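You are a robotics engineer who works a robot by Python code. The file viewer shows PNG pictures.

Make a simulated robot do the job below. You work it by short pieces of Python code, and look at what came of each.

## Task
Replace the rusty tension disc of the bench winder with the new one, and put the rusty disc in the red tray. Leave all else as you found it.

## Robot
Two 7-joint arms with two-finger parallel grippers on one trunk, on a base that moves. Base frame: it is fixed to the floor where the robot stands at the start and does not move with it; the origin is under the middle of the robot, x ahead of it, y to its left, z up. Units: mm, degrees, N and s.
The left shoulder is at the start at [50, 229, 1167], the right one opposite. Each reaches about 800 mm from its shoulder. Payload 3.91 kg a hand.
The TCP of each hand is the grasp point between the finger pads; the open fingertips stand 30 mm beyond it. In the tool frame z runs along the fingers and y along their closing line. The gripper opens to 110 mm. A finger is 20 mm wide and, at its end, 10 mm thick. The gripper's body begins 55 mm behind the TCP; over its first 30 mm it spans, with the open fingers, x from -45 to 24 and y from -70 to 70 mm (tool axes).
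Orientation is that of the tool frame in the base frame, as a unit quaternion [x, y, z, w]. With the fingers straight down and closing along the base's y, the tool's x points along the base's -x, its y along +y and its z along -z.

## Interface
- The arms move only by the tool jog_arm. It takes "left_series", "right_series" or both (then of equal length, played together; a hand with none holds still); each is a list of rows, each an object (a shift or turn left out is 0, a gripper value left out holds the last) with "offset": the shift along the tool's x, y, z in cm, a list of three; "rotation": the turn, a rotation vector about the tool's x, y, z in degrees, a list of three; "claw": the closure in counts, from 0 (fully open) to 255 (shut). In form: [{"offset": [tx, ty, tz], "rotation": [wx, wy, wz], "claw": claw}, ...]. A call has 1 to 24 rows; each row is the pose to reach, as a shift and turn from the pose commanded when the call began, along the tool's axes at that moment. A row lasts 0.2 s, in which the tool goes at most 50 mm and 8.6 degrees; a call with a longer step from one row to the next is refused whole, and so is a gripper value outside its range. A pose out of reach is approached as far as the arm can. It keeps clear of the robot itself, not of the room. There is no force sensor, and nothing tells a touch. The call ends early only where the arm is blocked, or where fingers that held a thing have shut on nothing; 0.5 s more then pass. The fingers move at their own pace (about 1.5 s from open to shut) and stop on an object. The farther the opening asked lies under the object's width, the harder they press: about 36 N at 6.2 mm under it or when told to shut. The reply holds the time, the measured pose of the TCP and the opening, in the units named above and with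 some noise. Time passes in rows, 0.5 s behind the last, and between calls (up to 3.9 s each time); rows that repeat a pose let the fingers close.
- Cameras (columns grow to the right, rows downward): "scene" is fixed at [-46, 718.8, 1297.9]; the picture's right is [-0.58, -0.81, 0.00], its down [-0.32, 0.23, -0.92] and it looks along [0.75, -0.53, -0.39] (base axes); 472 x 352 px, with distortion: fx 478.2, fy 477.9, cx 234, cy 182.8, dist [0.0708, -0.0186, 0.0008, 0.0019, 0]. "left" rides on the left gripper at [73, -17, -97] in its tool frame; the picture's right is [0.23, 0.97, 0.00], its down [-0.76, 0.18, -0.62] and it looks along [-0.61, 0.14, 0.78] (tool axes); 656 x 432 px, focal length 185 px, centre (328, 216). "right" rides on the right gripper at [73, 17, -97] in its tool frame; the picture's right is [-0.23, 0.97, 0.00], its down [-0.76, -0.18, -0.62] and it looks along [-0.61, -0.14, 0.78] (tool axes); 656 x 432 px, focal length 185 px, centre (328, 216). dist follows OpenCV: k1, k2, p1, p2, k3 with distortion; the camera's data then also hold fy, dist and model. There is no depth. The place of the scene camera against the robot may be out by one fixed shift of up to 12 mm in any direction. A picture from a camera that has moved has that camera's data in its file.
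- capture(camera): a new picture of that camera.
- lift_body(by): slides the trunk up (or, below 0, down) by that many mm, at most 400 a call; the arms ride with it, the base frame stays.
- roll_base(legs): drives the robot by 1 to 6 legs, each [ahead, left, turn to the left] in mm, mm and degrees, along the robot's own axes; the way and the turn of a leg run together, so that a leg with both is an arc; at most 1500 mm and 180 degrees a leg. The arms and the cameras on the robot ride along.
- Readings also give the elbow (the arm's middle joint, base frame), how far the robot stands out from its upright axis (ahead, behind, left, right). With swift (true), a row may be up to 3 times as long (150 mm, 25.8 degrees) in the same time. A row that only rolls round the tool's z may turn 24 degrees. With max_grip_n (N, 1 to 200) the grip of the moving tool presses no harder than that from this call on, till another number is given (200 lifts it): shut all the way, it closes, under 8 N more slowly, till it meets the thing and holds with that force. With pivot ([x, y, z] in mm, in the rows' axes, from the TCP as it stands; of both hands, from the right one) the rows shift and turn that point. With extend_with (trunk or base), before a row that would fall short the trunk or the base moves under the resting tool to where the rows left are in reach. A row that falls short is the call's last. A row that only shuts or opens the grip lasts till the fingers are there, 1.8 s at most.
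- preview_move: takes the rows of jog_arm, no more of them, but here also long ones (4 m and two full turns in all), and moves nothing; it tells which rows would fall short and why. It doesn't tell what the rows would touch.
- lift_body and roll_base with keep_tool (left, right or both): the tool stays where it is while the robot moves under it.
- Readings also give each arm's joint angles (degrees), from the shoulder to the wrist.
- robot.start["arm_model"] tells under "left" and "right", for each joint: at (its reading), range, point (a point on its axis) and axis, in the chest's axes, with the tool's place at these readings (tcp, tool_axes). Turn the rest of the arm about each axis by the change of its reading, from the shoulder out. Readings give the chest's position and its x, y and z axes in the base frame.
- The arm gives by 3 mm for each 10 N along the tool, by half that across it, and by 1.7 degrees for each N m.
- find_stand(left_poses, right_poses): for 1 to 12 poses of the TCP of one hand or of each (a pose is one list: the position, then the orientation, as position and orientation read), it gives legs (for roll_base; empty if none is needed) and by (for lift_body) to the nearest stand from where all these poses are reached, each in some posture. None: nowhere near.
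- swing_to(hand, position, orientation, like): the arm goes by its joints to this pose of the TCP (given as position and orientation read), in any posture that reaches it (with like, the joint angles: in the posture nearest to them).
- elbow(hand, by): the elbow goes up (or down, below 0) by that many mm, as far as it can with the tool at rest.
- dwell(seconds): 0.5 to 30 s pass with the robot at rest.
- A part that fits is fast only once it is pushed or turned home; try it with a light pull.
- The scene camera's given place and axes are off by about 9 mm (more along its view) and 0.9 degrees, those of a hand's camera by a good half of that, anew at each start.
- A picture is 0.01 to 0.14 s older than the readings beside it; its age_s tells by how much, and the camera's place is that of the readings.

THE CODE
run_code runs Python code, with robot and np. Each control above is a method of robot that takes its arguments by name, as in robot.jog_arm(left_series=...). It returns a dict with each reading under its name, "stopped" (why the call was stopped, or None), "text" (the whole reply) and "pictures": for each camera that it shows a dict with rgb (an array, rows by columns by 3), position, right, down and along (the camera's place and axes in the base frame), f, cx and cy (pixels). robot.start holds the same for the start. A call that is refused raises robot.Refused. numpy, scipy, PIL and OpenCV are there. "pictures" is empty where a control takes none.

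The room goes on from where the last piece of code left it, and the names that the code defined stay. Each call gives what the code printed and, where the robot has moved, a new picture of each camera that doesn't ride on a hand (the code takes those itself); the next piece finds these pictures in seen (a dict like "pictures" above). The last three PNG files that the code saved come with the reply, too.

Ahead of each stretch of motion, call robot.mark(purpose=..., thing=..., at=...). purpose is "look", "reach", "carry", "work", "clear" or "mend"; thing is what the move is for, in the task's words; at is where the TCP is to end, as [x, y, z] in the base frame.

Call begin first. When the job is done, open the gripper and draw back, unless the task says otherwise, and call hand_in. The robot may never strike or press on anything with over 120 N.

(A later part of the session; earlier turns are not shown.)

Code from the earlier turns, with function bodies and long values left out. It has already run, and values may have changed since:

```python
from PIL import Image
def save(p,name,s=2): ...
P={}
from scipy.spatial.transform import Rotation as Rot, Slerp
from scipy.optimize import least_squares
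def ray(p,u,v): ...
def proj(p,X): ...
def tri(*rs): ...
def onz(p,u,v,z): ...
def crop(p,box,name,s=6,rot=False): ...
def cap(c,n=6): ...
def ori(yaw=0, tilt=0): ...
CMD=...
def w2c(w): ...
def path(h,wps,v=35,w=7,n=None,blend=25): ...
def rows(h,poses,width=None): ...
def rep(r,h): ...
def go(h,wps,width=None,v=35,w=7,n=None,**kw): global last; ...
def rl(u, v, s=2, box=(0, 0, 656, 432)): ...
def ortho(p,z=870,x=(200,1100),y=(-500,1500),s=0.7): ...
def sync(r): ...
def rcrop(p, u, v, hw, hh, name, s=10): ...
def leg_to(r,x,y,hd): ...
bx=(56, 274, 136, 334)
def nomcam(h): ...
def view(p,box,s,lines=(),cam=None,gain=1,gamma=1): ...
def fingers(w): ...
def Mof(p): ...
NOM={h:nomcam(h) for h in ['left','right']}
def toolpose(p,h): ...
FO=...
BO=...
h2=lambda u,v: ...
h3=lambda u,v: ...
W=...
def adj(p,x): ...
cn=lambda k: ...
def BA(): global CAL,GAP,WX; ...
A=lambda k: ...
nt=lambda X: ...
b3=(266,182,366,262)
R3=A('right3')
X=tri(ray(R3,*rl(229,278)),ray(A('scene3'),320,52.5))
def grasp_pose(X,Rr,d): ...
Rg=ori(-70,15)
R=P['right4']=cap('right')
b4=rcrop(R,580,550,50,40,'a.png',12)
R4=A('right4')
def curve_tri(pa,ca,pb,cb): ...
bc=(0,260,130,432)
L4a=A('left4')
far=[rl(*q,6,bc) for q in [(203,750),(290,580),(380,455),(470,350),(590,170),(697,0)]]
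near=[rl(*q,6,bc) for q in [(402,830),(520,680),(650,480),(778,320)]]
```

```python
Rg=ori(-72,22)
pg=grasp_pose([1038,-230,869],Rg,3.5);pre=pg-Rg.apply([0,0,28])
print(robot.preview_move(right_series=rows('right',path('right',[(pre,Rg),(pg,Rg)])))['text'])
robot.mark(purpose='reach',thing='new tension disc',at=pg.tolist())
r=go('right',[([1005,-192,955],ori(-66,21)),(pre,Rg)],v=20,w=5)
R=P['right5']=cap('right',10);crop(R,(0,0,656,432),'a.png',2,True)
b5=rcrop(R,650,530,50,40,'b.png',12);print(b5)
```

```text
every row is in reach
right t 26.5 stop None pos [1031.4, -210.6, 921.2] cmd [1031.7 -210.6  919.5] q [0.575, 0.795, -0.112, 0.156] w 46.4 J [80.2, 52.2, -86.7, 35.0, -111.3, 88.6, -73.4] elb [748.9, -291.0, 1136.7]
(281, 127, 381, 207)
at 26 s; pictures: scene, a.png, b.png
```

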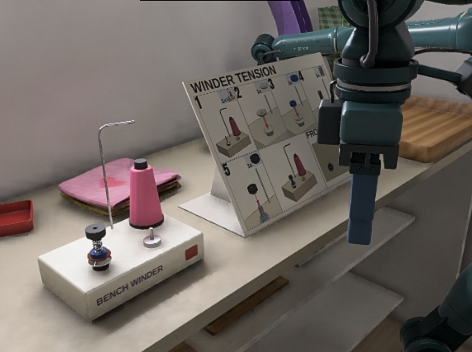

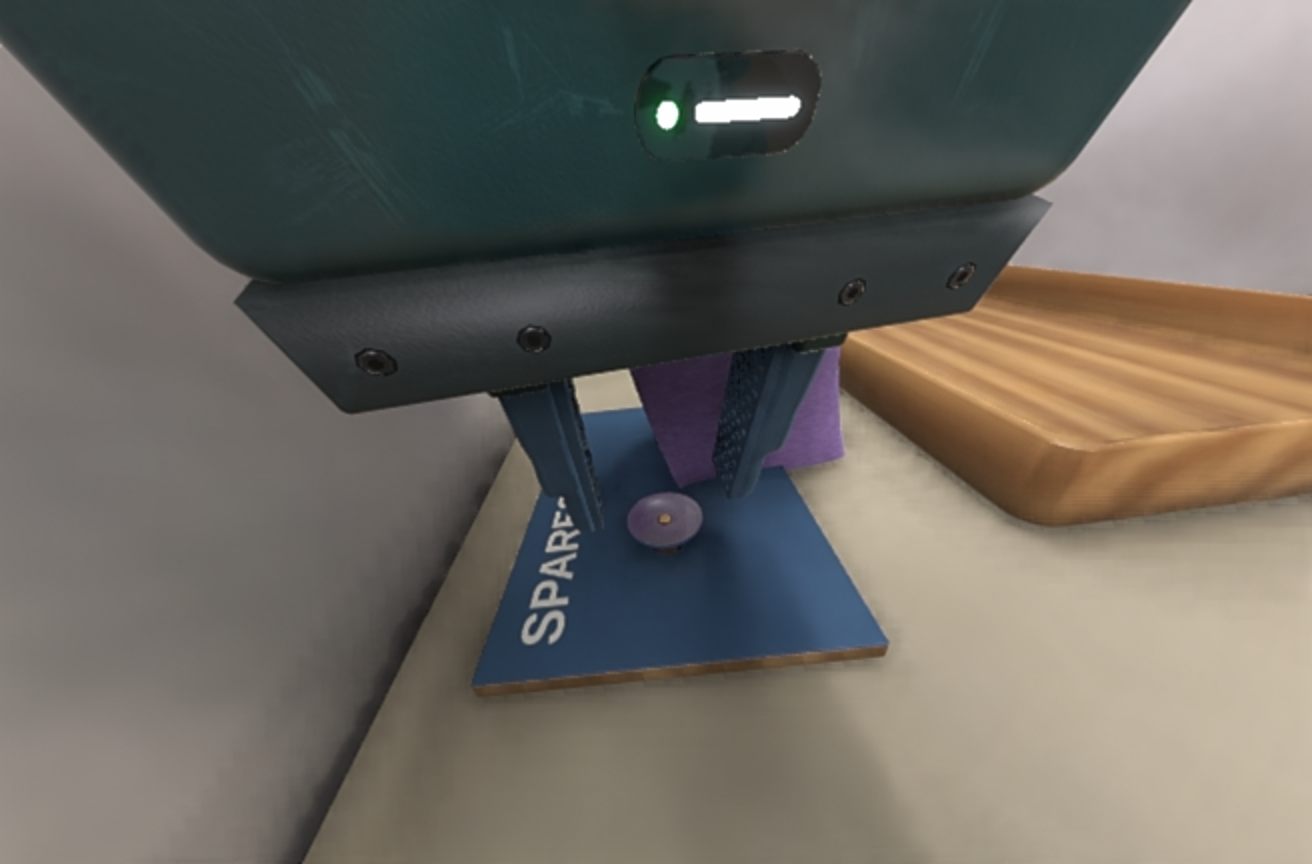

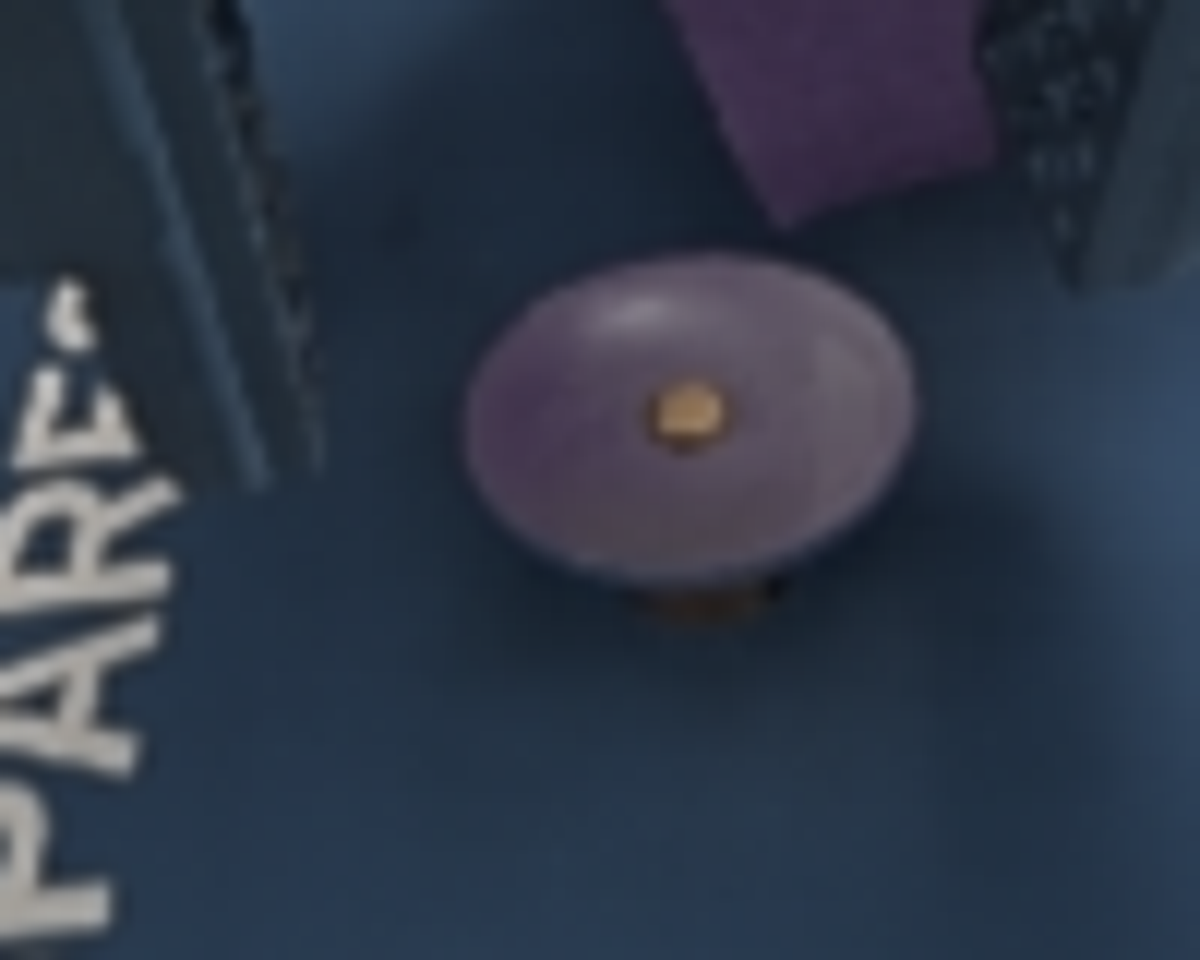

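```python
W['ndisc']=dict(right3=rl(374,462,12,b3),right4=rl(447,293,12,b4),right5=rl(690,409,12,b5))
W['cfl']=dict(right3=rl(110,388,12,b3),right4=rl(429,564),right5=rl(472.5,686))
W['cnl']=dict(right3=rl(160,778,12,b3),right4=rl(607,647),right5=rl(889,644))
BA()
R4=A('right4');R5=A('right5')
def circ(X,rad,n=48,Rr=None):
    a=np.linspace(0,2*np.pi,n+1);c=np.stack([np.cos(a),np.sin(a),0*a],1)*rad
    return np.array(X)+(c if Rr is None else Rr.apply(c))
def fitcirc(obs,X0,r0,fixr=False,fixz=False):
    def res(x):
        out=[]
        for p,uvs in obs:
            for uv in uvs:
                o,d=ray(p,*uv);Q=o+d*(x[2]-o[2])/d[2];out.append((np.linalg.norm(Q[:2]-x[:2])-x[3])*150/np.linalg.norm(Q-o))
        return out+[(x[3]-r0)*(100 if fixr else 0.01),(x[2]-X0[2])*(100 if fixz else 0.001)]
    s=least_squares(res,np.r_[X0,r0]);return s.x.round(2),round(float(np.std(s.fun)),2)
o5=[rl(*q,12,b5) for q in [(463,430),(490,345),(570,283),(700,251),(810,265),(890,325),(918,405),(885,490),(800,553),(680,580),(570,563),(490,505)]]
o4=[rl(*q,12,b4) for q in [(294,325),(315,255),(380,200),(460,175),(320,380),(400,418),(480,395),(545,358)]]
print(fitcirc([(R5,o5),(R4,o4)],[1038,-230,869],16),fitcirc([(R5,o5)],[1038,-230,869],16,True))
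print(toolpose(P['right5'],'right')[0],CMD['right'][0])
```

```text
f [ 0.  -0.4] f [-0.2  0.3] f [ 0.2 -0.3] f [-0.2  0.4] f [ 0.2 -0.4] f [0.2 0.8] f [-0.2  0.1] f [-0.1 -0.6] f [-0.3 -0.1] f [ 0.3 -0.1] f [0.8 0.5] f [ 0.  -0.6] f [-0.3 -0.1] f [-0.1  0.9] b [-0.3  0.3] b [-0.3  0.1] b [-0.3  0.4] b [-0.3 -0.1] b [-0.4 -0.2] b [-0.2 -0.3] b [-0.2 -0.2] b [-0.3  0.1] b [ 1.4 -0.1] b [0.6 0.2] b [-0.  -0.9] b [-0.1 -0.2] b [ 0.7 -0.2] b [ 2.1 -0. ] b [-0.2  0.7] b [-0.4  0.3] 
 kc [621.6 -21.7 897.4] [[0.2, 0.6], [-0.5, -0.2], [0.5, -0.0], [0.0, -0.1], [0.3, 0.2]]
 sc [629.4 -77.  895. ] [[0.2, 0.3], [-0.3, 0.2], [0.2, -0.3], [0.1, -0.3], [-0.0, -0.1]]
 cc [654.9 -97.6 931.6] [[0.1, 0.2], [-0.4, -0.4], [-0.1, 0.5], [-0.1, 0.5]]
 foot [ 811.1 -111.3  850.4] [[0.0, 0.0], [-0.0, -0.0]]
 sbr [ 621.8 -144.   856.7] [[0.1, 0.3], [-0.3, -0.4]]
 sp4 [ 711.3  -68.5 1032.1] [[-0.6, -0.2], [0.3, 0.0], [0.2, 0.1]]
 spi [ 744.5  -98.1 1078.1] [[-0.2, -0.4], [0.1, 0.2]]
 blue4 [691.  -72.6 997. ] [[-1.1, 0.4], [0.3, -0.1], [0.9, -0.4]]
 button [532.2 390.2 879.3] [[0.1, 0.3], [0.1, 0.2], [-0.1, -0.1], [0.0, 0.3]]
 conetop [ 630.5  419.6 1016.2] [[0.2, -0.7], [-0.9, 0.4], [0.3, 0.2], [-0.1, 0.3]]
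 knob [544.4 534.7 968.8] [[0.7, 0.1], [-0.3, 0.2], [0.1, 0.0], [0.3, 0.3]]
 mat1 [446.5 740.7 857.1] [[-0.1, 0.1], [0.1, -0.0]]
 mat2 [ 463.9 1031.   861.5] [[0.1, -0.0], [-0.1, -0.1]]
 mat3 [747.4 724.9 855.8] [[-0.5, 0.6], [0.4, -0.6], [-0.1, 0.5]]
 mat4 [ 765.1 1023.4  856.5] [[-0.1, 0.9], [0.2, 0.1], [-0.3, -0.4]]
 footL [738.9 299.9 853.7] [[-0.5, -0.2], [0.4, -0.3], [-0.4, -0.3]]
 wireb [642.7 476.7 905.3] [[0.1, -0.1], [0.2, -0.1], [0.2, -0.3]]
 wiree [ 630.9  422.4 1084. ] [[-0.6, 0.5], [0.2, -0.8], [-0.4, -0.4]]
 signbl [548.3 269.5 858.3] [[0.2, -0.3], [0.2, -0.4]]
 ndisc [1035.7 -229.6  871.6] [[0.4, -0.1], [-0.2, 0.5], [-0.0, -0.2]]
 cfl [1096.7 -165.8  856.5] [[0.2, -0.4], [0.1, 0.6], [-0.1, -0.1]]
 cnl [ 958.2 -186.5  855.8] [[0.4, 0.0], [-0.3, 1.1], [-0.1, -0.4]]
 [[-2.53 -4.09  3.57 -0.58 -0.32  0.48]
 [ 2.1   2.57 -0.09 -0.01 -0.09  0.57]
 [ 4.22  4.33 -3.46 -0.82 -0.12  1.1 ]] 
 [[0.22 0.34 0.67 0.12 0.07 0.06]
 [0.25 0.34 0.69 0.11 0.09 0.07]
 [3.78 4.49 2.96 0.29 0.23 0.24]] [  1.8  24.   46.6 -65.7  24.1  25.6 -65.7  23.   56.3 -56.7  23.7  55.4
 -75.9]
(array([1035.54, -229.3 ,  872.86,   17.03]), 0.31) (array([1034.63, -222.91,  878.94,   16.  ]), 0.16)
[1031.27550656 -211.83608157  920.78012532] [1031.69109071 -210.58317373  919.53152007]
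at 26 s; pictures: none, as the robot has not moved
```

```python
def off(k): 
    h=cn(k);return toolpose(P[k],h)[0]-CMD[h][0]
def snap(h,n=8):
    i=0
    while h+str(i) in P:i+=1
    k=h+str(i);P[k]=cap(h,n);print(k,'camTCP',toolpose(P[k],h)[0].round(2),'off',off(k).round(2));return k
def totool(k,X):
    t,Rt=toolpose(P[k],cn(k));return Rt.inv().apply(np.array(X)-t)
def fromtool(k,X):
    t,Rt=toolpose(P[k],cn(k));return t+Rt.apply(X)
ND=np.array([1035.5,-229.3,872.6])
pg=grasp_pose(ND,Rg,4.5)-off('right5')
robot.mark(purpose='reach',thing='new tension disc',at=pg.tolist())
r=go('right',[(pg,Rg)],v=9)
k=snap('right');BR=(281,140,381,220)
print(totool(k,ND))
Image.fromarray(view(A(k),BR,12,[(circ(ND,17),(0,255,0))],gamma=.7)).save('a.png')
```

```text
right t 27.7 stop None pos [1033.1, -219.7, 896.4] cmd [1033. -219.  895.] q [0.575, 0.795, -0.113, 0.157] w 46.4 J [77.2, 51.5, -86.5, 32.6, -110.5, 85.2, -74.2] elb [746.2, -290.3, 1125.4]
right6 camTCP [1032.57 -220.38  895.61] off [-0.39 -1.42  0.62]
[-0.02559861 -0.08662046 24.85306459]
at 28 s; pictures: scene, a.png
```

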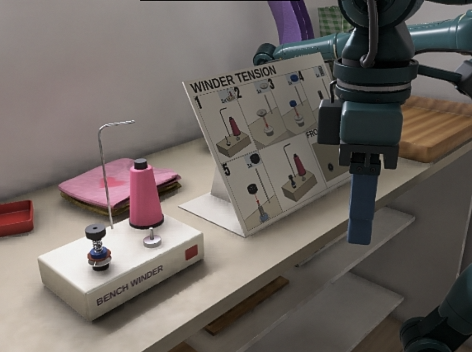

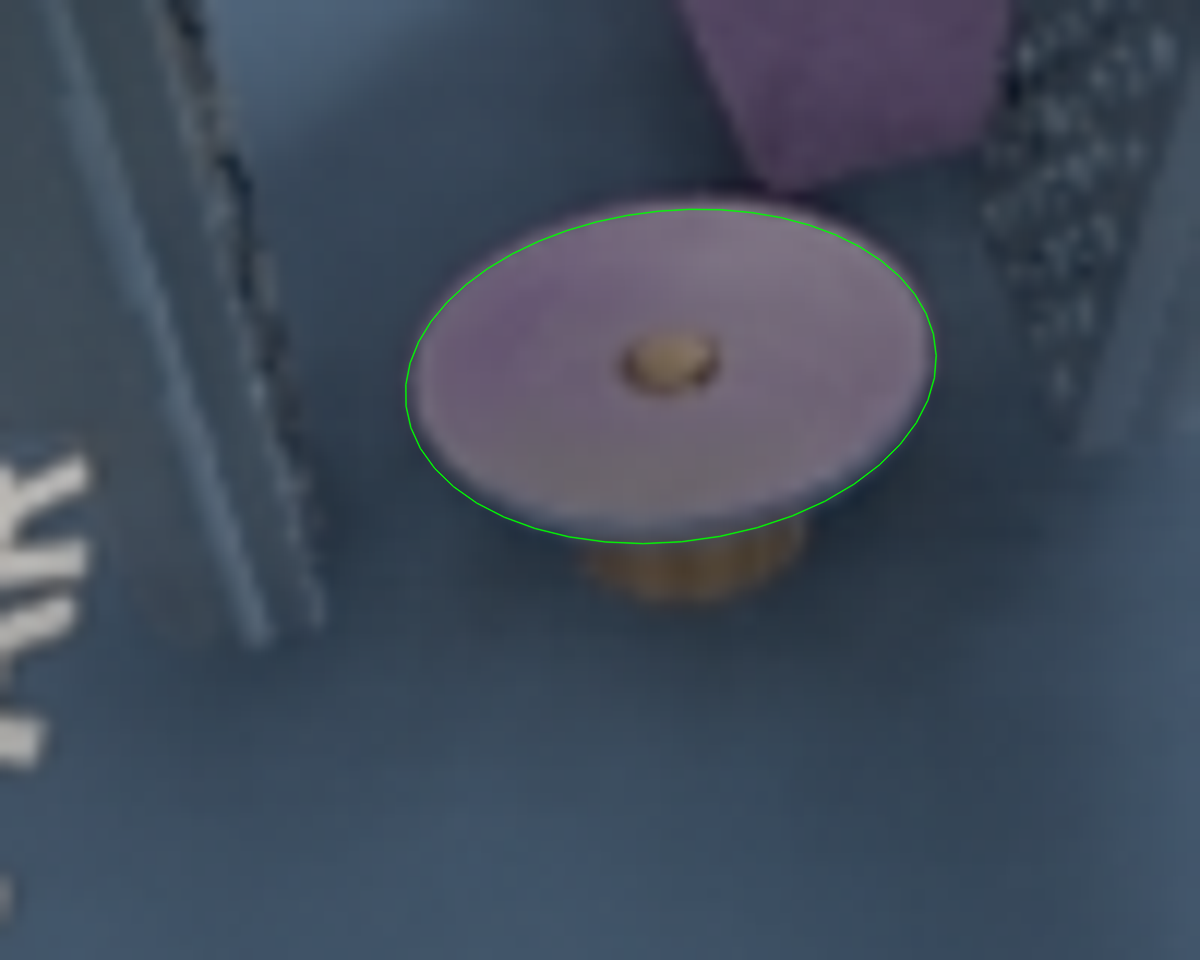

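```python
def grip(h,width,n=None):
    global last
    kw={} if n is None else dict(max_grip_n=n)
    r=last=robot.jog_arm(**{h+'_series':[{'claw':w2c(width)}]},**kw);rep(r,h);return r
r=grip('right',0,15)
k1=snap('right')
ims=[view(A(k1),BR,9,[(circ(ND,17),(0,255,0))],gamma=.7)]
if 26<r['right_gripper_width']<36:
    robot.mark(purpose='carry',thing='new tension disc',at=(pg+[0,0,30]).tolist())
    r=go('right',[(pg+[0,0,30],None)],v=9)
    k2=snap('right');ims.append(view(A(k2),BR,9,[(circ(fromtool(k2,totool(k1,ND)),17),(0,255,0))],gamma=.7))
Image.fromarray(np.hstack(ims)).save('a.png')
```

```text
right t 29.0 stop None pos [1031.7, -219.3, 896.2] cmd [1033. -219.  895.] q [0.578, 0.793, -0.112, 0.156] w 31.3 J [77.2, 51.1, -86.5, 31.9, -110.5, 85.3, -74.1] elb [748.4, -286.0, 1125.7]
right7 camTCP [1032.79 -218.9   895.73] off [-0.17  0.06  0.73]
right t 30.3 stop None pos [1032.2, -219.8, 926.7] cmd [1033. -219.  925.] q [0.578, 0.793, -0.112, 0.156] w 31.3 J [80.7, 53.4, -86.6, 35.9, -111.5, 89.1, -73.5] elb [749.3, -298.6, 1138.5]
right8 camTCP [1031.84 -218.5   927.56] off [-1.12  0.47  2.56]
at 30 s; pictures: scene, a.png
```

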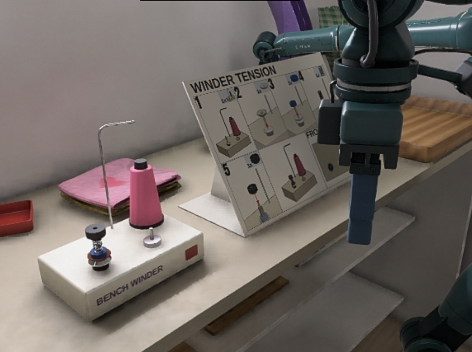

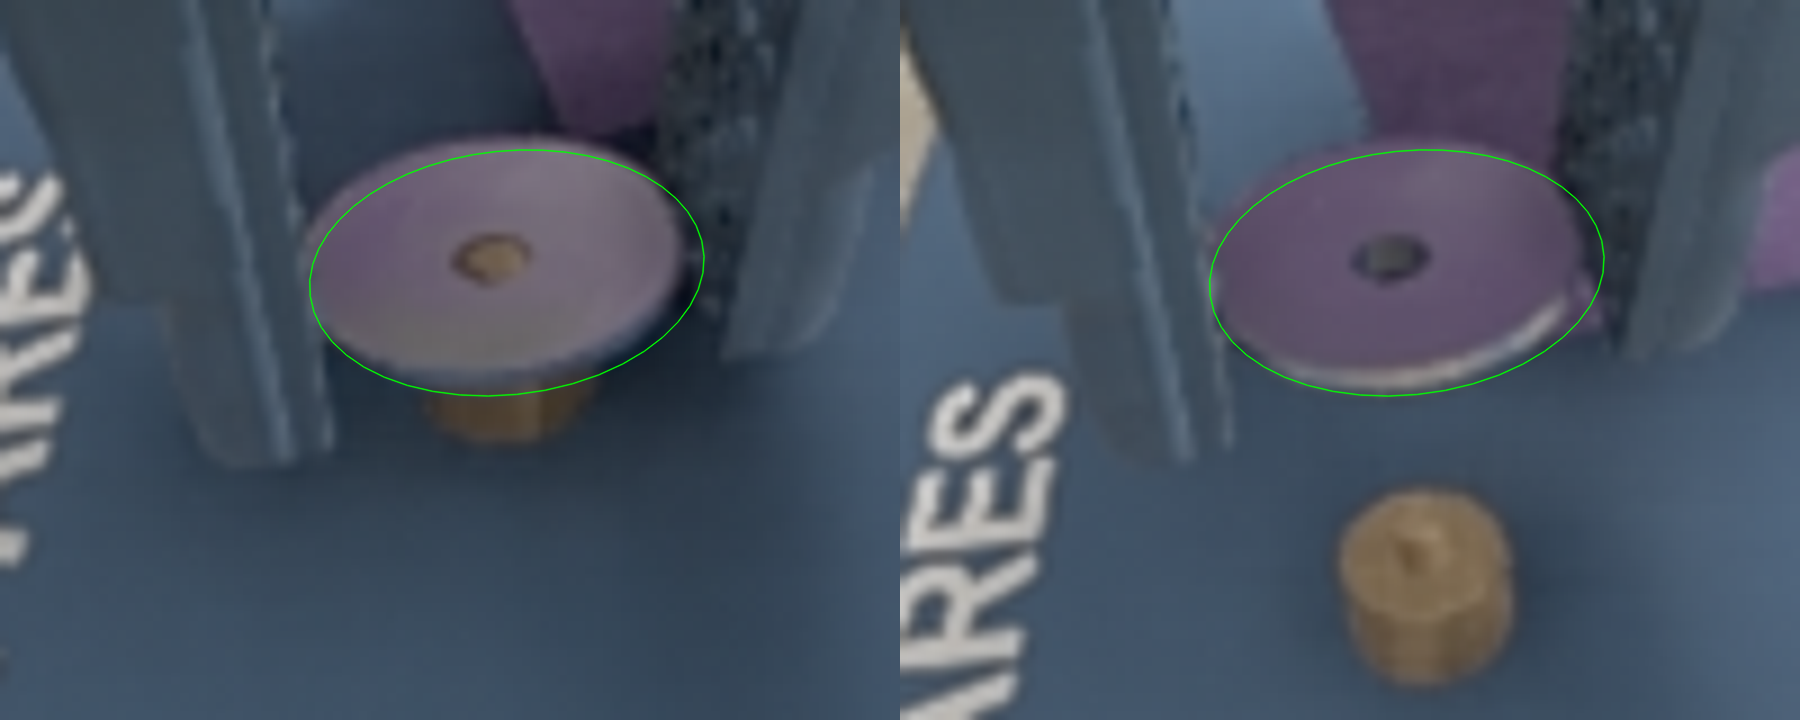

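```python
tg=[([1000,-205,975],ori(-66,22)),([920,-225,1010],ori(-35,22)),([735,-275,1050],ori(30,22))]
print(robot.preview_move(right_series=rows('right',path('right',tg,v=30,w=7)))['text'])
robot.mark(purpose='carry',thing='new tension disc',at=[450,380,1010])
r=go('right',tg,v=30,w=7)
if not r['stopped']:
    r=robot.roll_base(legs=[leg_to(r,108,450,-15)]);print(r['text']);sync(r)
kl=snap('left');kr=snap('right')
crop(P[kl],(0,0,656,432),'a.png',2,True);crop(P[kr],(0,0,656,432),'b.png',2,True)
```

```text
every row is in reach
right t 34.6 stop None pos [734.0, -275.2, 1050.7] cmd [ 735. -275. 1050.] q [-0.257, 0.947, 0.05, 0.184] w 31.3 J [98.8, 120.4, -80.6, 141.4, -94.1, 87.5, -139.3] elb [568.4, -581.7, 1151.5]
time_s: 40.8
left_position: [609.6, 676.6, 1085.3]
left_orientation: [0.212, 0.977, -0.001, 0.0]
left_gripper_width: 54.0
left_joint angles: [-24.9, 128.4, 21.4, 102.3, 122.7, -75.4, 13.7]
left_elbow: [369.0, 847.2, 1343.2]
right_position: [243.0, -60.0, 1050.3]
right_orientation: [0.295, 0.936, -0.058, 0.183]
right_gripper_width: 31.3
right_joint angles: [98.8, 120.3, -80.7, 141.3, -94.1, 87.5, -139.2]
right_elbow: [-104.5, -37.0, 1150.3]
trunk travel left (down, up): [-388.0, 115.0]
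robot x, y, heading: [106.1, 434.4, -14.4]
stands out: [473.0, 295.0, 540.0, 567.0]
chest position: [106.0, 431.7, 1167.7]
chest axes: [[0.968, -0.2509, -0.0002], [0.2509, 0.968, -0.0002], [0.0002, 0.0002, 1.0]]
cut short: leg 1
left5 camTCP [ 612.53  679.28 1086.31] off [2.93 2.68 1.01]
right9 camTCP [ 242.03  -59.   1051.61] off [-0.97  1.    1.31]
at 41 s; pictures: scene, a.png, b.png
```

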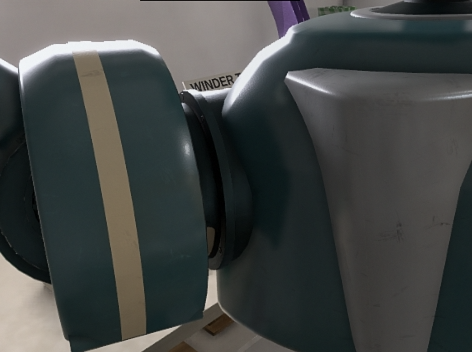

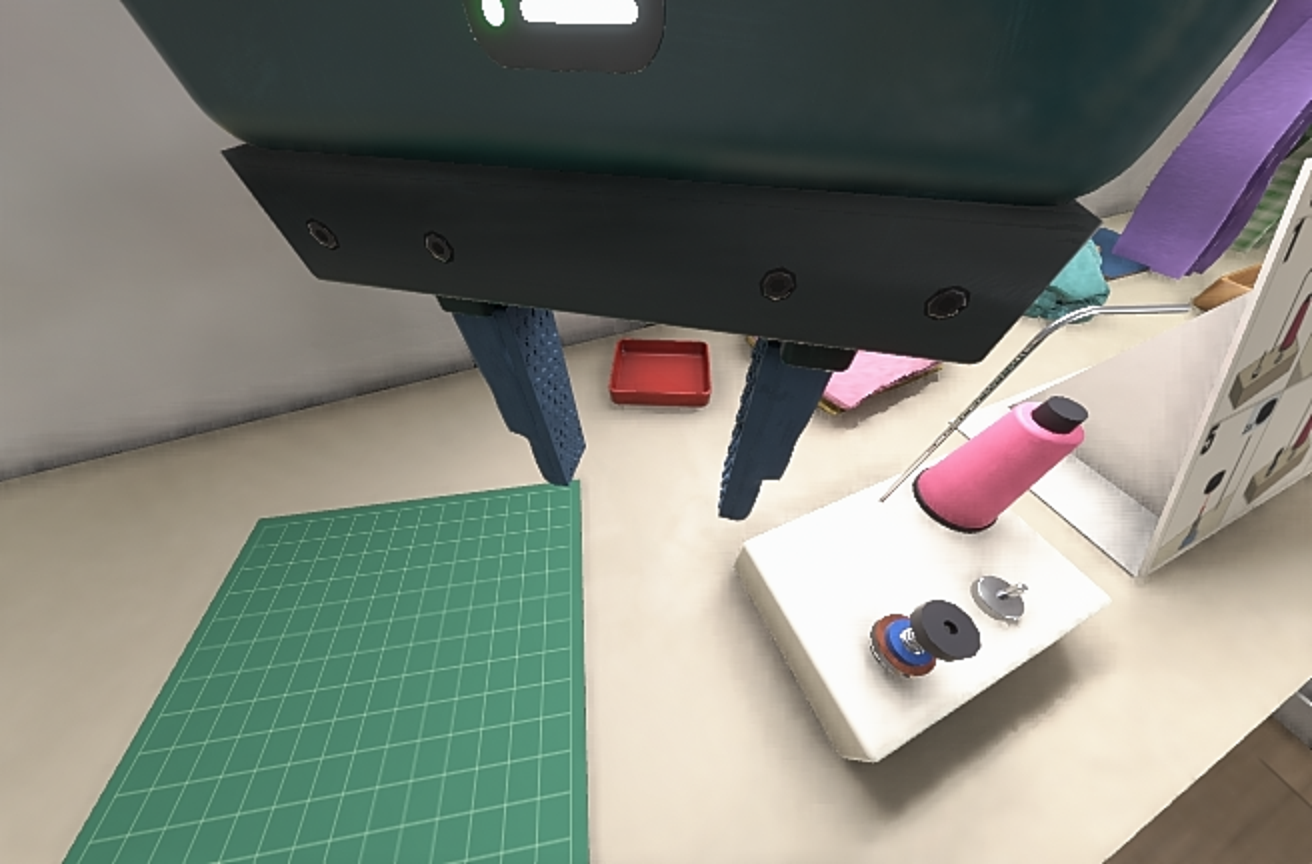

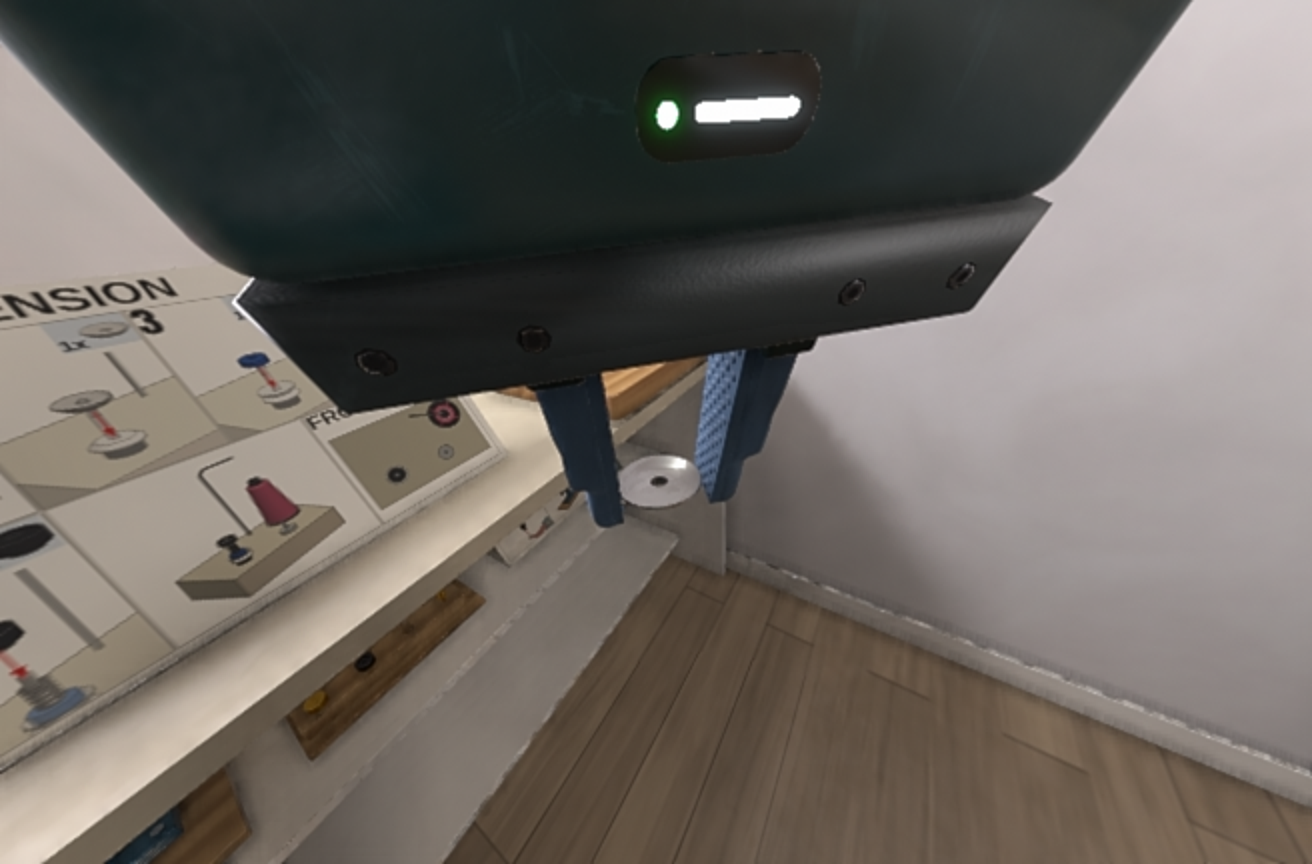

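```python
for h,k in [('left',kl),('right',kr)]:
    t,Rt=toolpose(P[k],h);CMD[h]=[(t+CMD[h][0])/2,Rot.concatenate([Rt,CMD[h][1]]).mean()]
def go2(lw,rw,lwidth=None,rwidth=None,v=35,w=7,**kw):
    global last
    n=max(len(path('left',lw,v,w)),len(path('right',rw,v,w)))
    pl=path('left',lw,v,w,n);pr=path('right',rw,v,w,n)
    r=last=robot.jog_arm(left_series=rows('left',pl,lwidth),right_series=rows('right',pr,rwidth),**kw)
    CMD['left']=list(pl[-1]);CMD['right']=list(pr[-1]);rep(r,'left');rep(r,'right')
    if r['stopped']:print(r['text'])
    return r
def camat(h,t,Rt):
    c=adj(NOM[h],CAL[h]);q=dict(c);q['position']=np.array(t)+Rt.apply(c['position'])
    for a in ['right','down','along']:q[a]=Rt.apply(c[a])
    return q
RW=([480,395,985],ori(15,22));RL=ori(5,0)
print((np.array([656,432])-proj(camat('right',*RW),[[544,535,905],[544,535,968],[544,535,1000]]))*2)
lw=[([544,535,1025],RL)];rw=[([400,200,1015],ori(0,22)),RW]
print(robot.preview_move(left_series=rows('left',path('left',lw,n=20)),right_series=rows('right',path('right',rw,n=20)))['text'])
```

```text
[[451.18016939 511.98817166]
 [407.87150976 423.30050931]
 [380.16935721 366.5719203 ]]
right hand would fall short: row 3, 4, 5, 6, 7, 8, 9, 10, 11, 12, 13, 14, 15, 16, 17, 18, 19, 20 (row 3: joint 4 at its end (1 is at the shoulder); short by 10.0 mm and 1.0 degrees; another posture of the arm reaches the last pose; with extend_with the robot looks for a place from which the rows are in reach)
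at 41 s; pictures: scene
```

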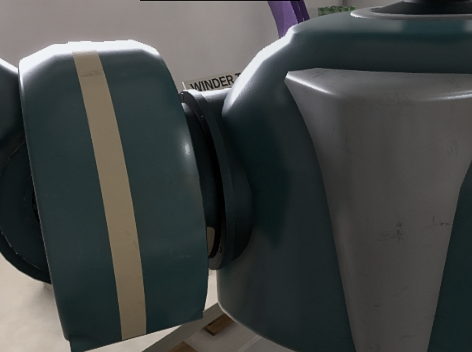

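```python
RW=([480,398,988],ori(20,22))
rw=[([370,0,1035],ori(-22,22)),([460,190,1010],ori(0,22)),RW]
t=robot.preview_move(left_series=rows('left',path('left',lw,n=20)),right_series=rows('right',path('right',rw,n=20)))['text'];print(t)
if t.startswith('every'):
    robot.mark(purpose='reach',thing='tension knob of the bench winder',at=[544,535,990])
    r=go2(lw,rw,lwidth=44)
    kl=snap('left');kr=snap('right')
    crop(P[kl],(0,0,656,432),'a.png',2,True);crop(P[kr],(0,0,656,432),'b.png',2,True)
```

```text
every row is in reach
left t 45.4 stop None pos [543.2, 534.3, 1025.1] cmd [ 544.  535. 1025.] q [-0.042, 0.999, 0.002, 0.001] w 44.3 J [-43.2, 138.1, 41.7, 117.6, 115.6, -65.5, 74.8] elb [429.3, 788.0, 1333.0]
right t 45.4 stop None pos [479.4, 396.5, 986.6] cmd [480. 398. 988.] q [-0.172, 0.966, 0.031, 0.189] w 31.3 J [89.1, 12.6, -90.2, 115.3, -111.6, 82.1, -110.6] elb [385.6, 71.5, 1163.3]
left6 camTCP [ 543.56  535.48 1024.99] off [-0.44  0.48 -0.01]
right10 camTCP [478.86 397.79 986.71] off [-1.14 -0.21 -1.29]
at 45 s; pictures: scene, a.png, b.png
```

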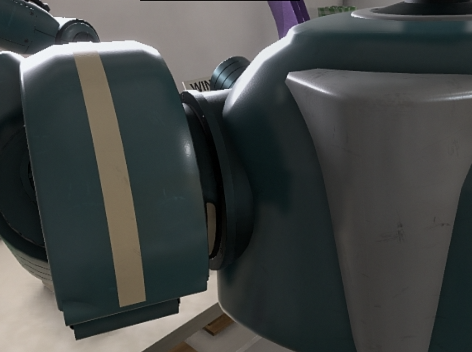

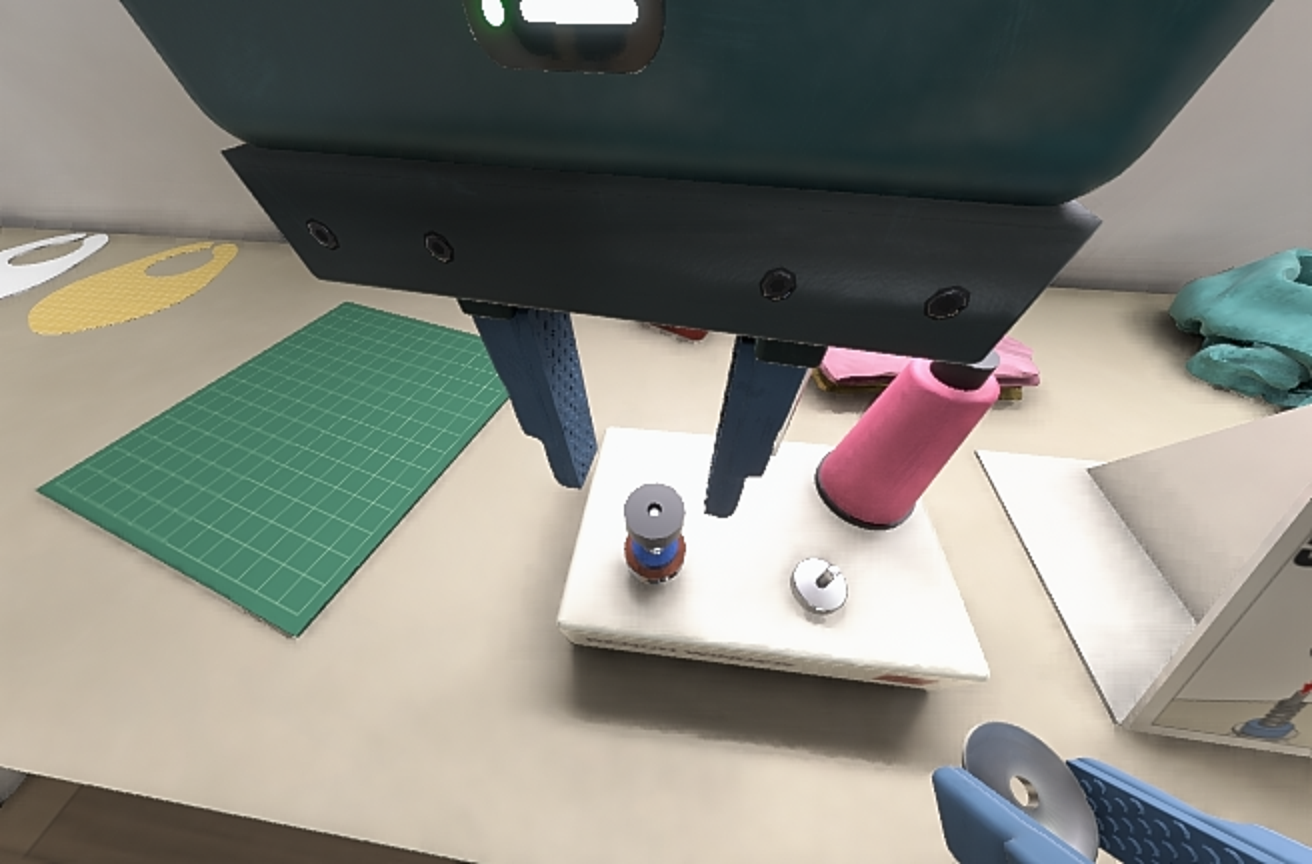

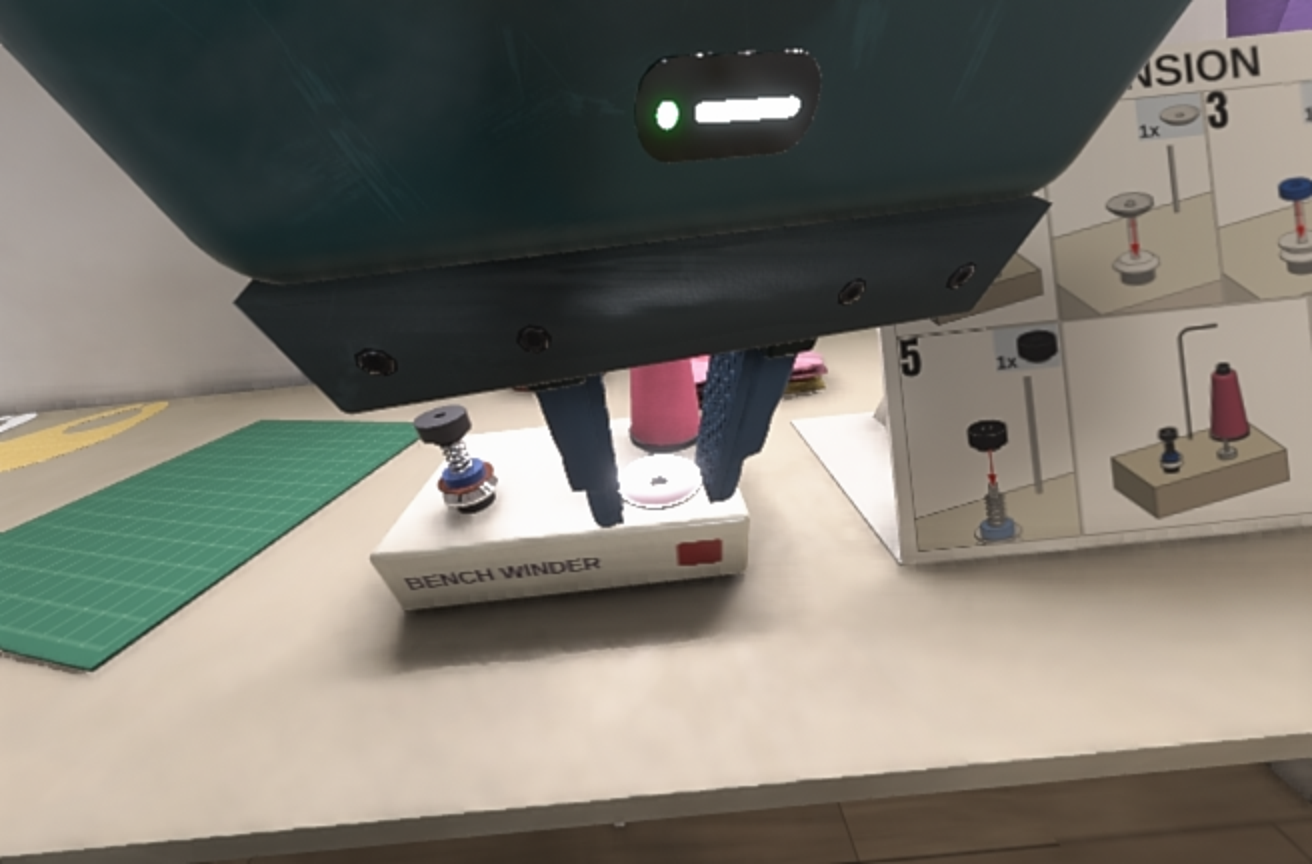

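```python
BL=(289,130,369,210);BS=(395,168,465,238)
Image.fromarray(np.hstack([view(P['left6'],BL,11),view(P['right10'],(388,160,468,240),11)])).save('a.png')
Image.fromarray(np.hstack([view(P['left5'],(155,75,235,155),11),view(P['left6'],(100,0,180,80),11)])).save('b.png')
```

```text
at 45 s; pictures: a.png, b.png
```

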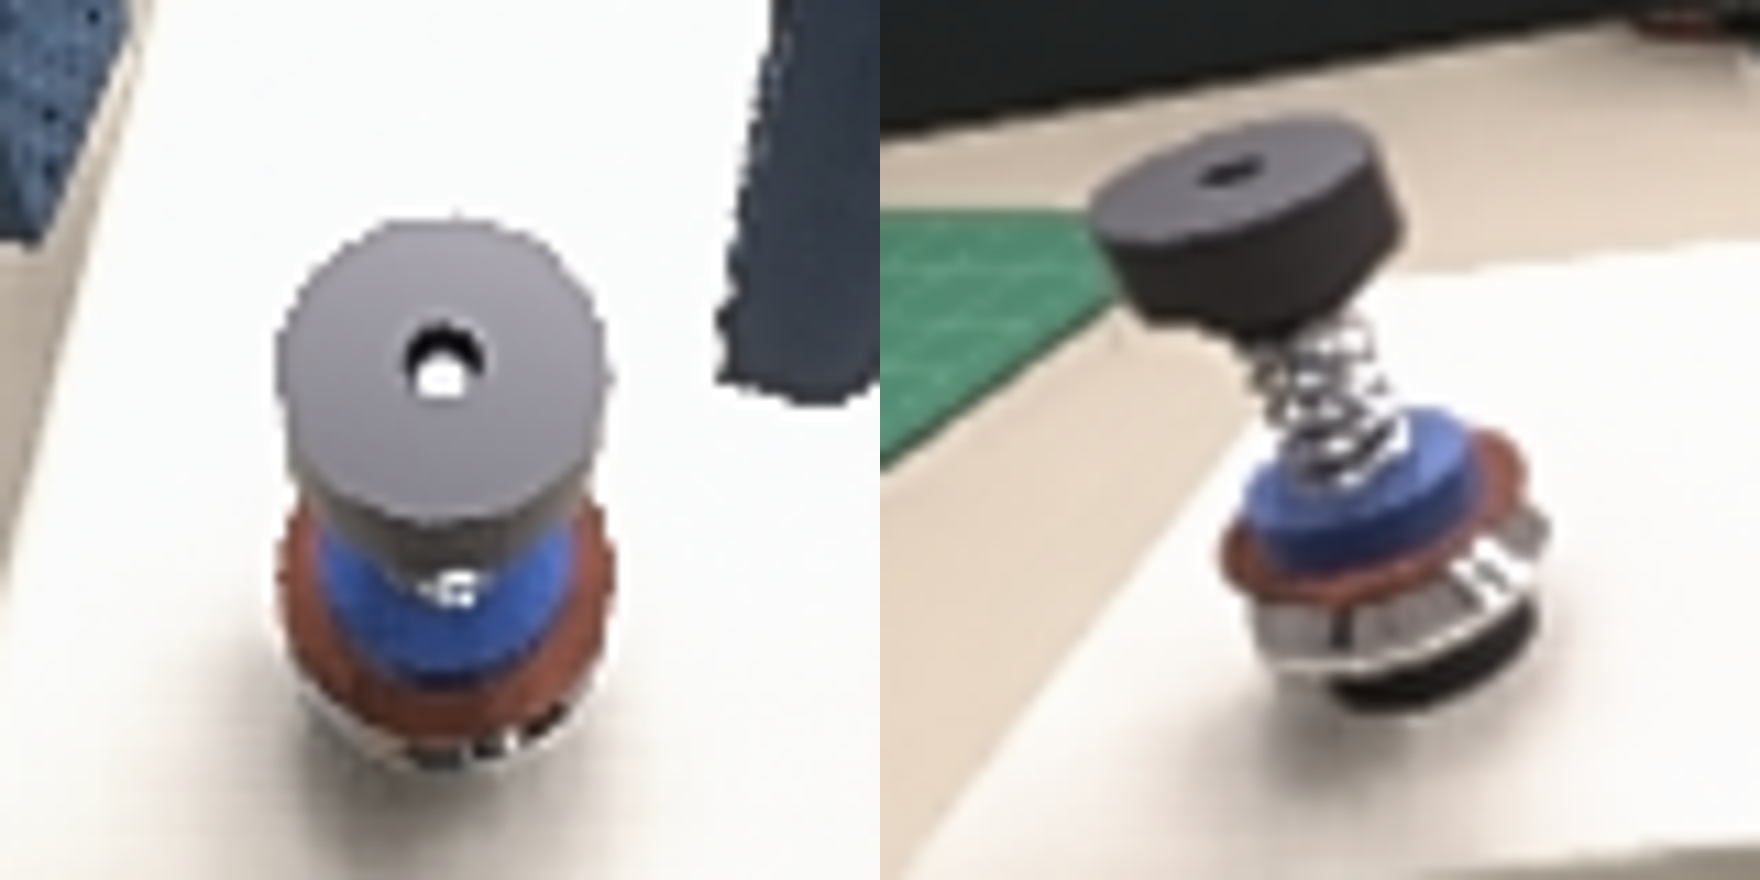

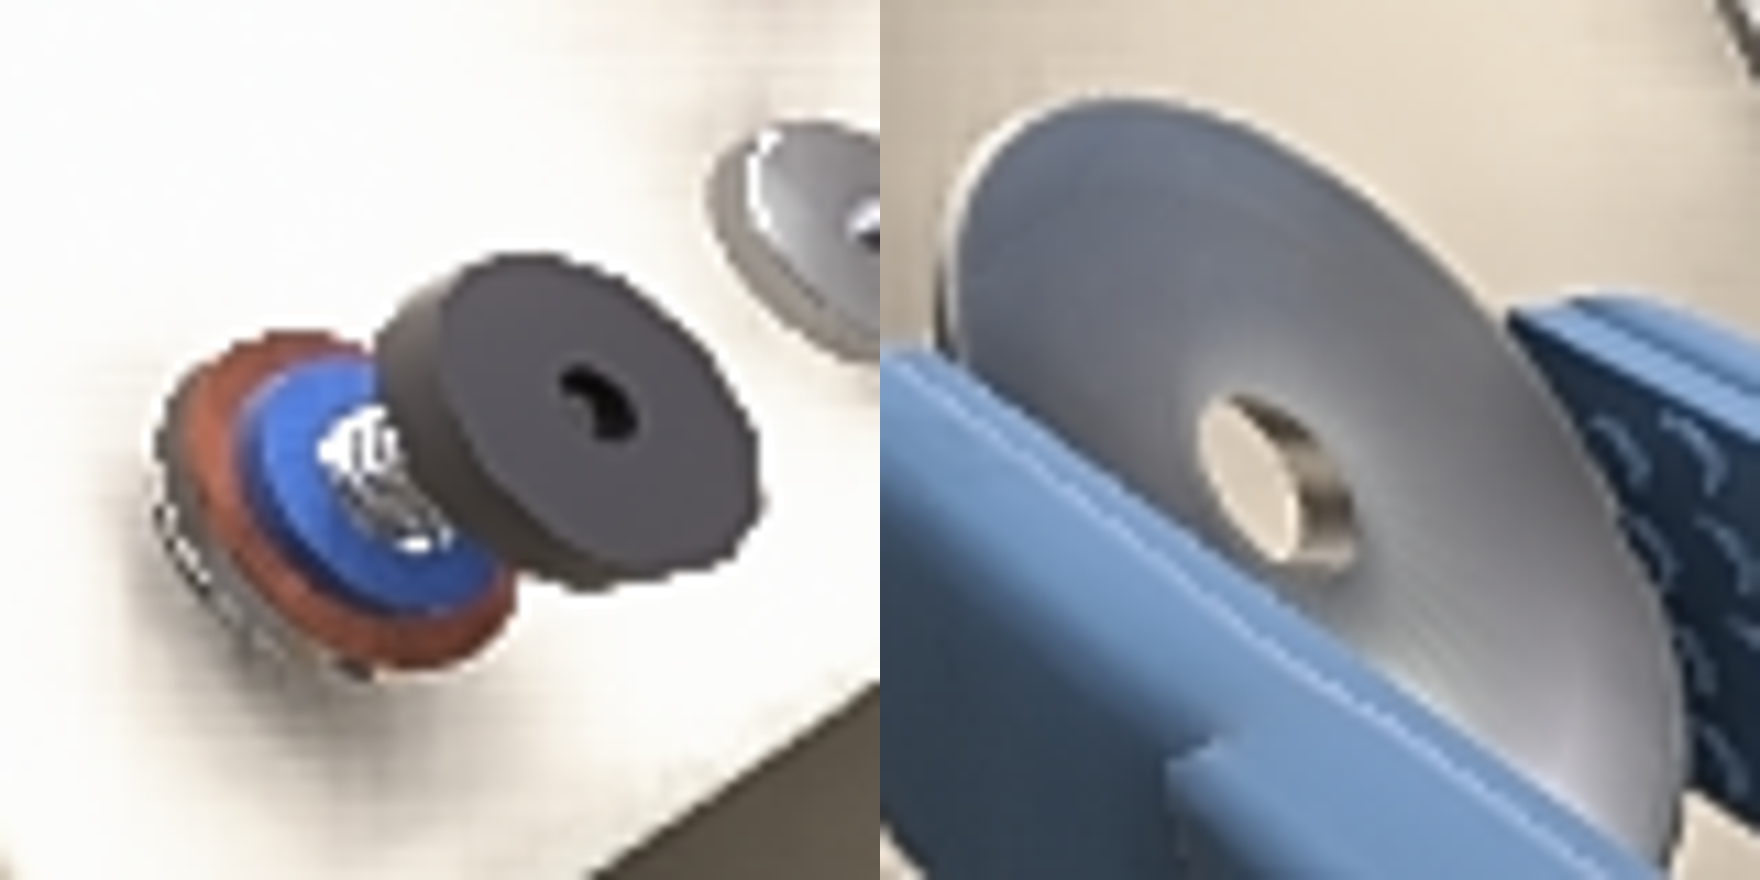

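```python
BS=(388,160,468,240);B5=(155,75,235,155)
W['knob'].update(left6=rl(444,360,11,BL),right10=rl(1232-880,172,11,BS),left5=rl(598,403,11,B5))
W['mat1'].update(left6=rl(297,635),right10=rl(92,668))
W['mat2'].update(left6=rl(37,490))
W['mat4'].update(left6=rl(346,303),left5=rl(259,519),right10=rl(260,420))
W['mat3'].update(left5=rl(580,480))
W['footL'].update(left6=rl(975,450),right10=rl(790,421),left5=rl(948,423))
W['button'].update(right10=rl(699.5,552.5))
W['wireb'].update(left5=rl(882,499))
W['hole']=dict(left6=rl(1280-880,482,11,(100,0,180,80)),right10=rl(1390-900,257,9,BR))
W['kc'].update(right9=rl(397,475));W['sc'].update(right9=rl(446,452));W['cc'].update(right9=rl(444,413))
def BA(pr=True):
    global CAL,WX,GAP,DP
    names=list(W);X0=[tri(*[ray(A(k),*uv) for k,uv in W[n].items()])[0] for n in names]
    ks=sorted(set(k for n in names for k in W[n] if k[0]!='s'));m=31+3*len(names)
    x0=np.r_[CAL['left'],CAL['right'],CAL['scene'],2,[24,46,-65,24,25,-65,24,56,-57,24,56,-76],np.ravel(X0),np.zeros(6*len(ks))]
    def res(x,pr=False):
        C=dict(left=x[:6],right=x[6:12],scene=x[12:18]);out=[]
        for c in C: out+=list(C[c]/np.array([4,4,4,.4,.4,.4])/(2 if c=='scene' else 1))
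        D=dict(zip(ks,x[m:].reshape(-1,6)));out+=list((x[m:].reshape(-1,6)/[.7,.7,.7,.1,.1,.1]).ravel())
        N={h:adj(NOM[h],C[h]) for h in NOM}
        for h,w,s,xx,uv in FO: out+=list((proj(N[h],[xx*.95,s*(w/2+x[18]),30])-uv)/0.4)
        B=x[19:31].reshape(4,3)
        for h,i,s,uv in BO: out+=list((proj(N[h],B[i]*[1,s,1])-rl(*uv))/(0.4 if i<2 else 1.5))
        AA={k:adj(P[k],C[cn(k)]+D.get(k,0)) for k in ks+['scene0']}
        for n,X in zip(names,x[31:m].reshape(-1,3)):
            es=[proj(AA[k],X)-uv for k,uv in W[n].items()];out+=list(np.ravel(es)/(0.2 if n=='knob' else 0.45))
            if pr:print(n,X.round(1),np.abs(es).max().round(1),end='; ')
        return np.array(out)
    s=least_squares(res,x0,loss='soft_l1',f_scale=1.5,max_nfev=15);x=s.x;res(x,pr)
    sd=np.sqrt(np.diag(np.linalg.inv(s.jac.T@s.jac)))
    CAL=dict(left=x[:6],right=x[6:12],scene=x[12:18]);GAP=x[18];WX=dict(zip(names,x[31:m].reshape(-1,3)));DP=dict(zip(ks,x[m:].reshape(-1,6)))
    print('\n',x[:18].reshape(3,6).round(2),'\n',sd[:18].reshape(3,6).round(2),x[18])
BA()
A=lambda k:adj(P[k],CAL[cn(k)]+DP.get(k,0))
for k in ['left6','right10']:
    t,Rt=toolpose(adj(P[k],DP[k]),cn(k));print(k,t.round(2),(Rt*CMD[cn(k)][1].inv()).as_rotvec(degrees=True).round(2))
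AX=WX['knob'][:2].copy();ZK=WX['knob'][2]
def stack(l,ax=None): return [(circ([*(AX if ax is None else ax),z],rad),(0,255,0)) for z,rad in l]
M=[(ZK,14),(ZK-10,14),(933,12.5),(926,17),(917,17),(905,12.5)]
Image.fromarray(np.hstack([view(A('left6'),BL,11,stack(M)),view(A('right10'),BS,11,stack(M))])).save('a.png')
Image.fromarray(np.hstack([view(A('left5'),B5,11,stack(M)),view(A('scene3'),(58,205,138,285),11,stack(M))[::-1,::-1]])).save('b.png')
```

```text
kc [622.6 -22.1 896.4] 0.3; sc [630.4 -77.5 894. ] 0.3; cc [655.9 -98.1 930.8] 0.7; foot [ 810.2 -112.   851.3] 0.3; sbr [ 622.4 -144.7  856.6] 0.2; sp4 [ 711.   -69.3 1032.3] 0.4; spi [ 743.3  -99.8 1078.4] 0.1; blue4 [690.7 -73.2 997.3] 0.6; button [532.6 389.8 878.1] 0.4; conetop [ 631.7  419.5 1014.6] 0.3; knob [545.9 534.3 966.8] 0.1; mat1 [449.8 744.2 853. ] 1.0; mat2 [ 468.6 1042.9  854. ] 0.1; mat3 [747.7 725.  854.4] 0.3; mat4 [ 766.7 1025.   853.4] 0.7; footL [740.1 299.5 851.8] 0.6; wireb [644.6 475.8 903.2] 0.5; wiree [ 633.2  421.1 1082. ] 0.5; signbl [549.8 268.5 855.8] 0.3; ndisc [1035.7 -230.   871.2] 0.1; cfl [1096.7 -166.3  855.9] 0.3; cnl [ 958.2 -186.9  855.4] 0.3; hole [491.8 401.9 963.1] 0.0; 
 [[-2.64 -3.87  4.41 -0.49 -0.32  0.56]
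 [ 2.14  2.68  0.81  0.05 -0.11  0.51]
 [ 5.23  5.95 -3.04 -0.78 -0.19  1.04]] 
 [[0.2  0.32 0.66 0.12 0.07 0.06]
 [0.2  0.32 0.67 0.12 0.08 0.06]
 [3.1  3.28 2.47 0.22 0.19 0.2 ]] 1.506622441756874
left6 [ 543.22  535.95 1025.5 ] [ 0.22 -0.01 -0.22]
right10 [479.32 397.29 987.56] [-0.17 -0.05 -0.  ]
at 45 s; pictures: a.png, b.png
```

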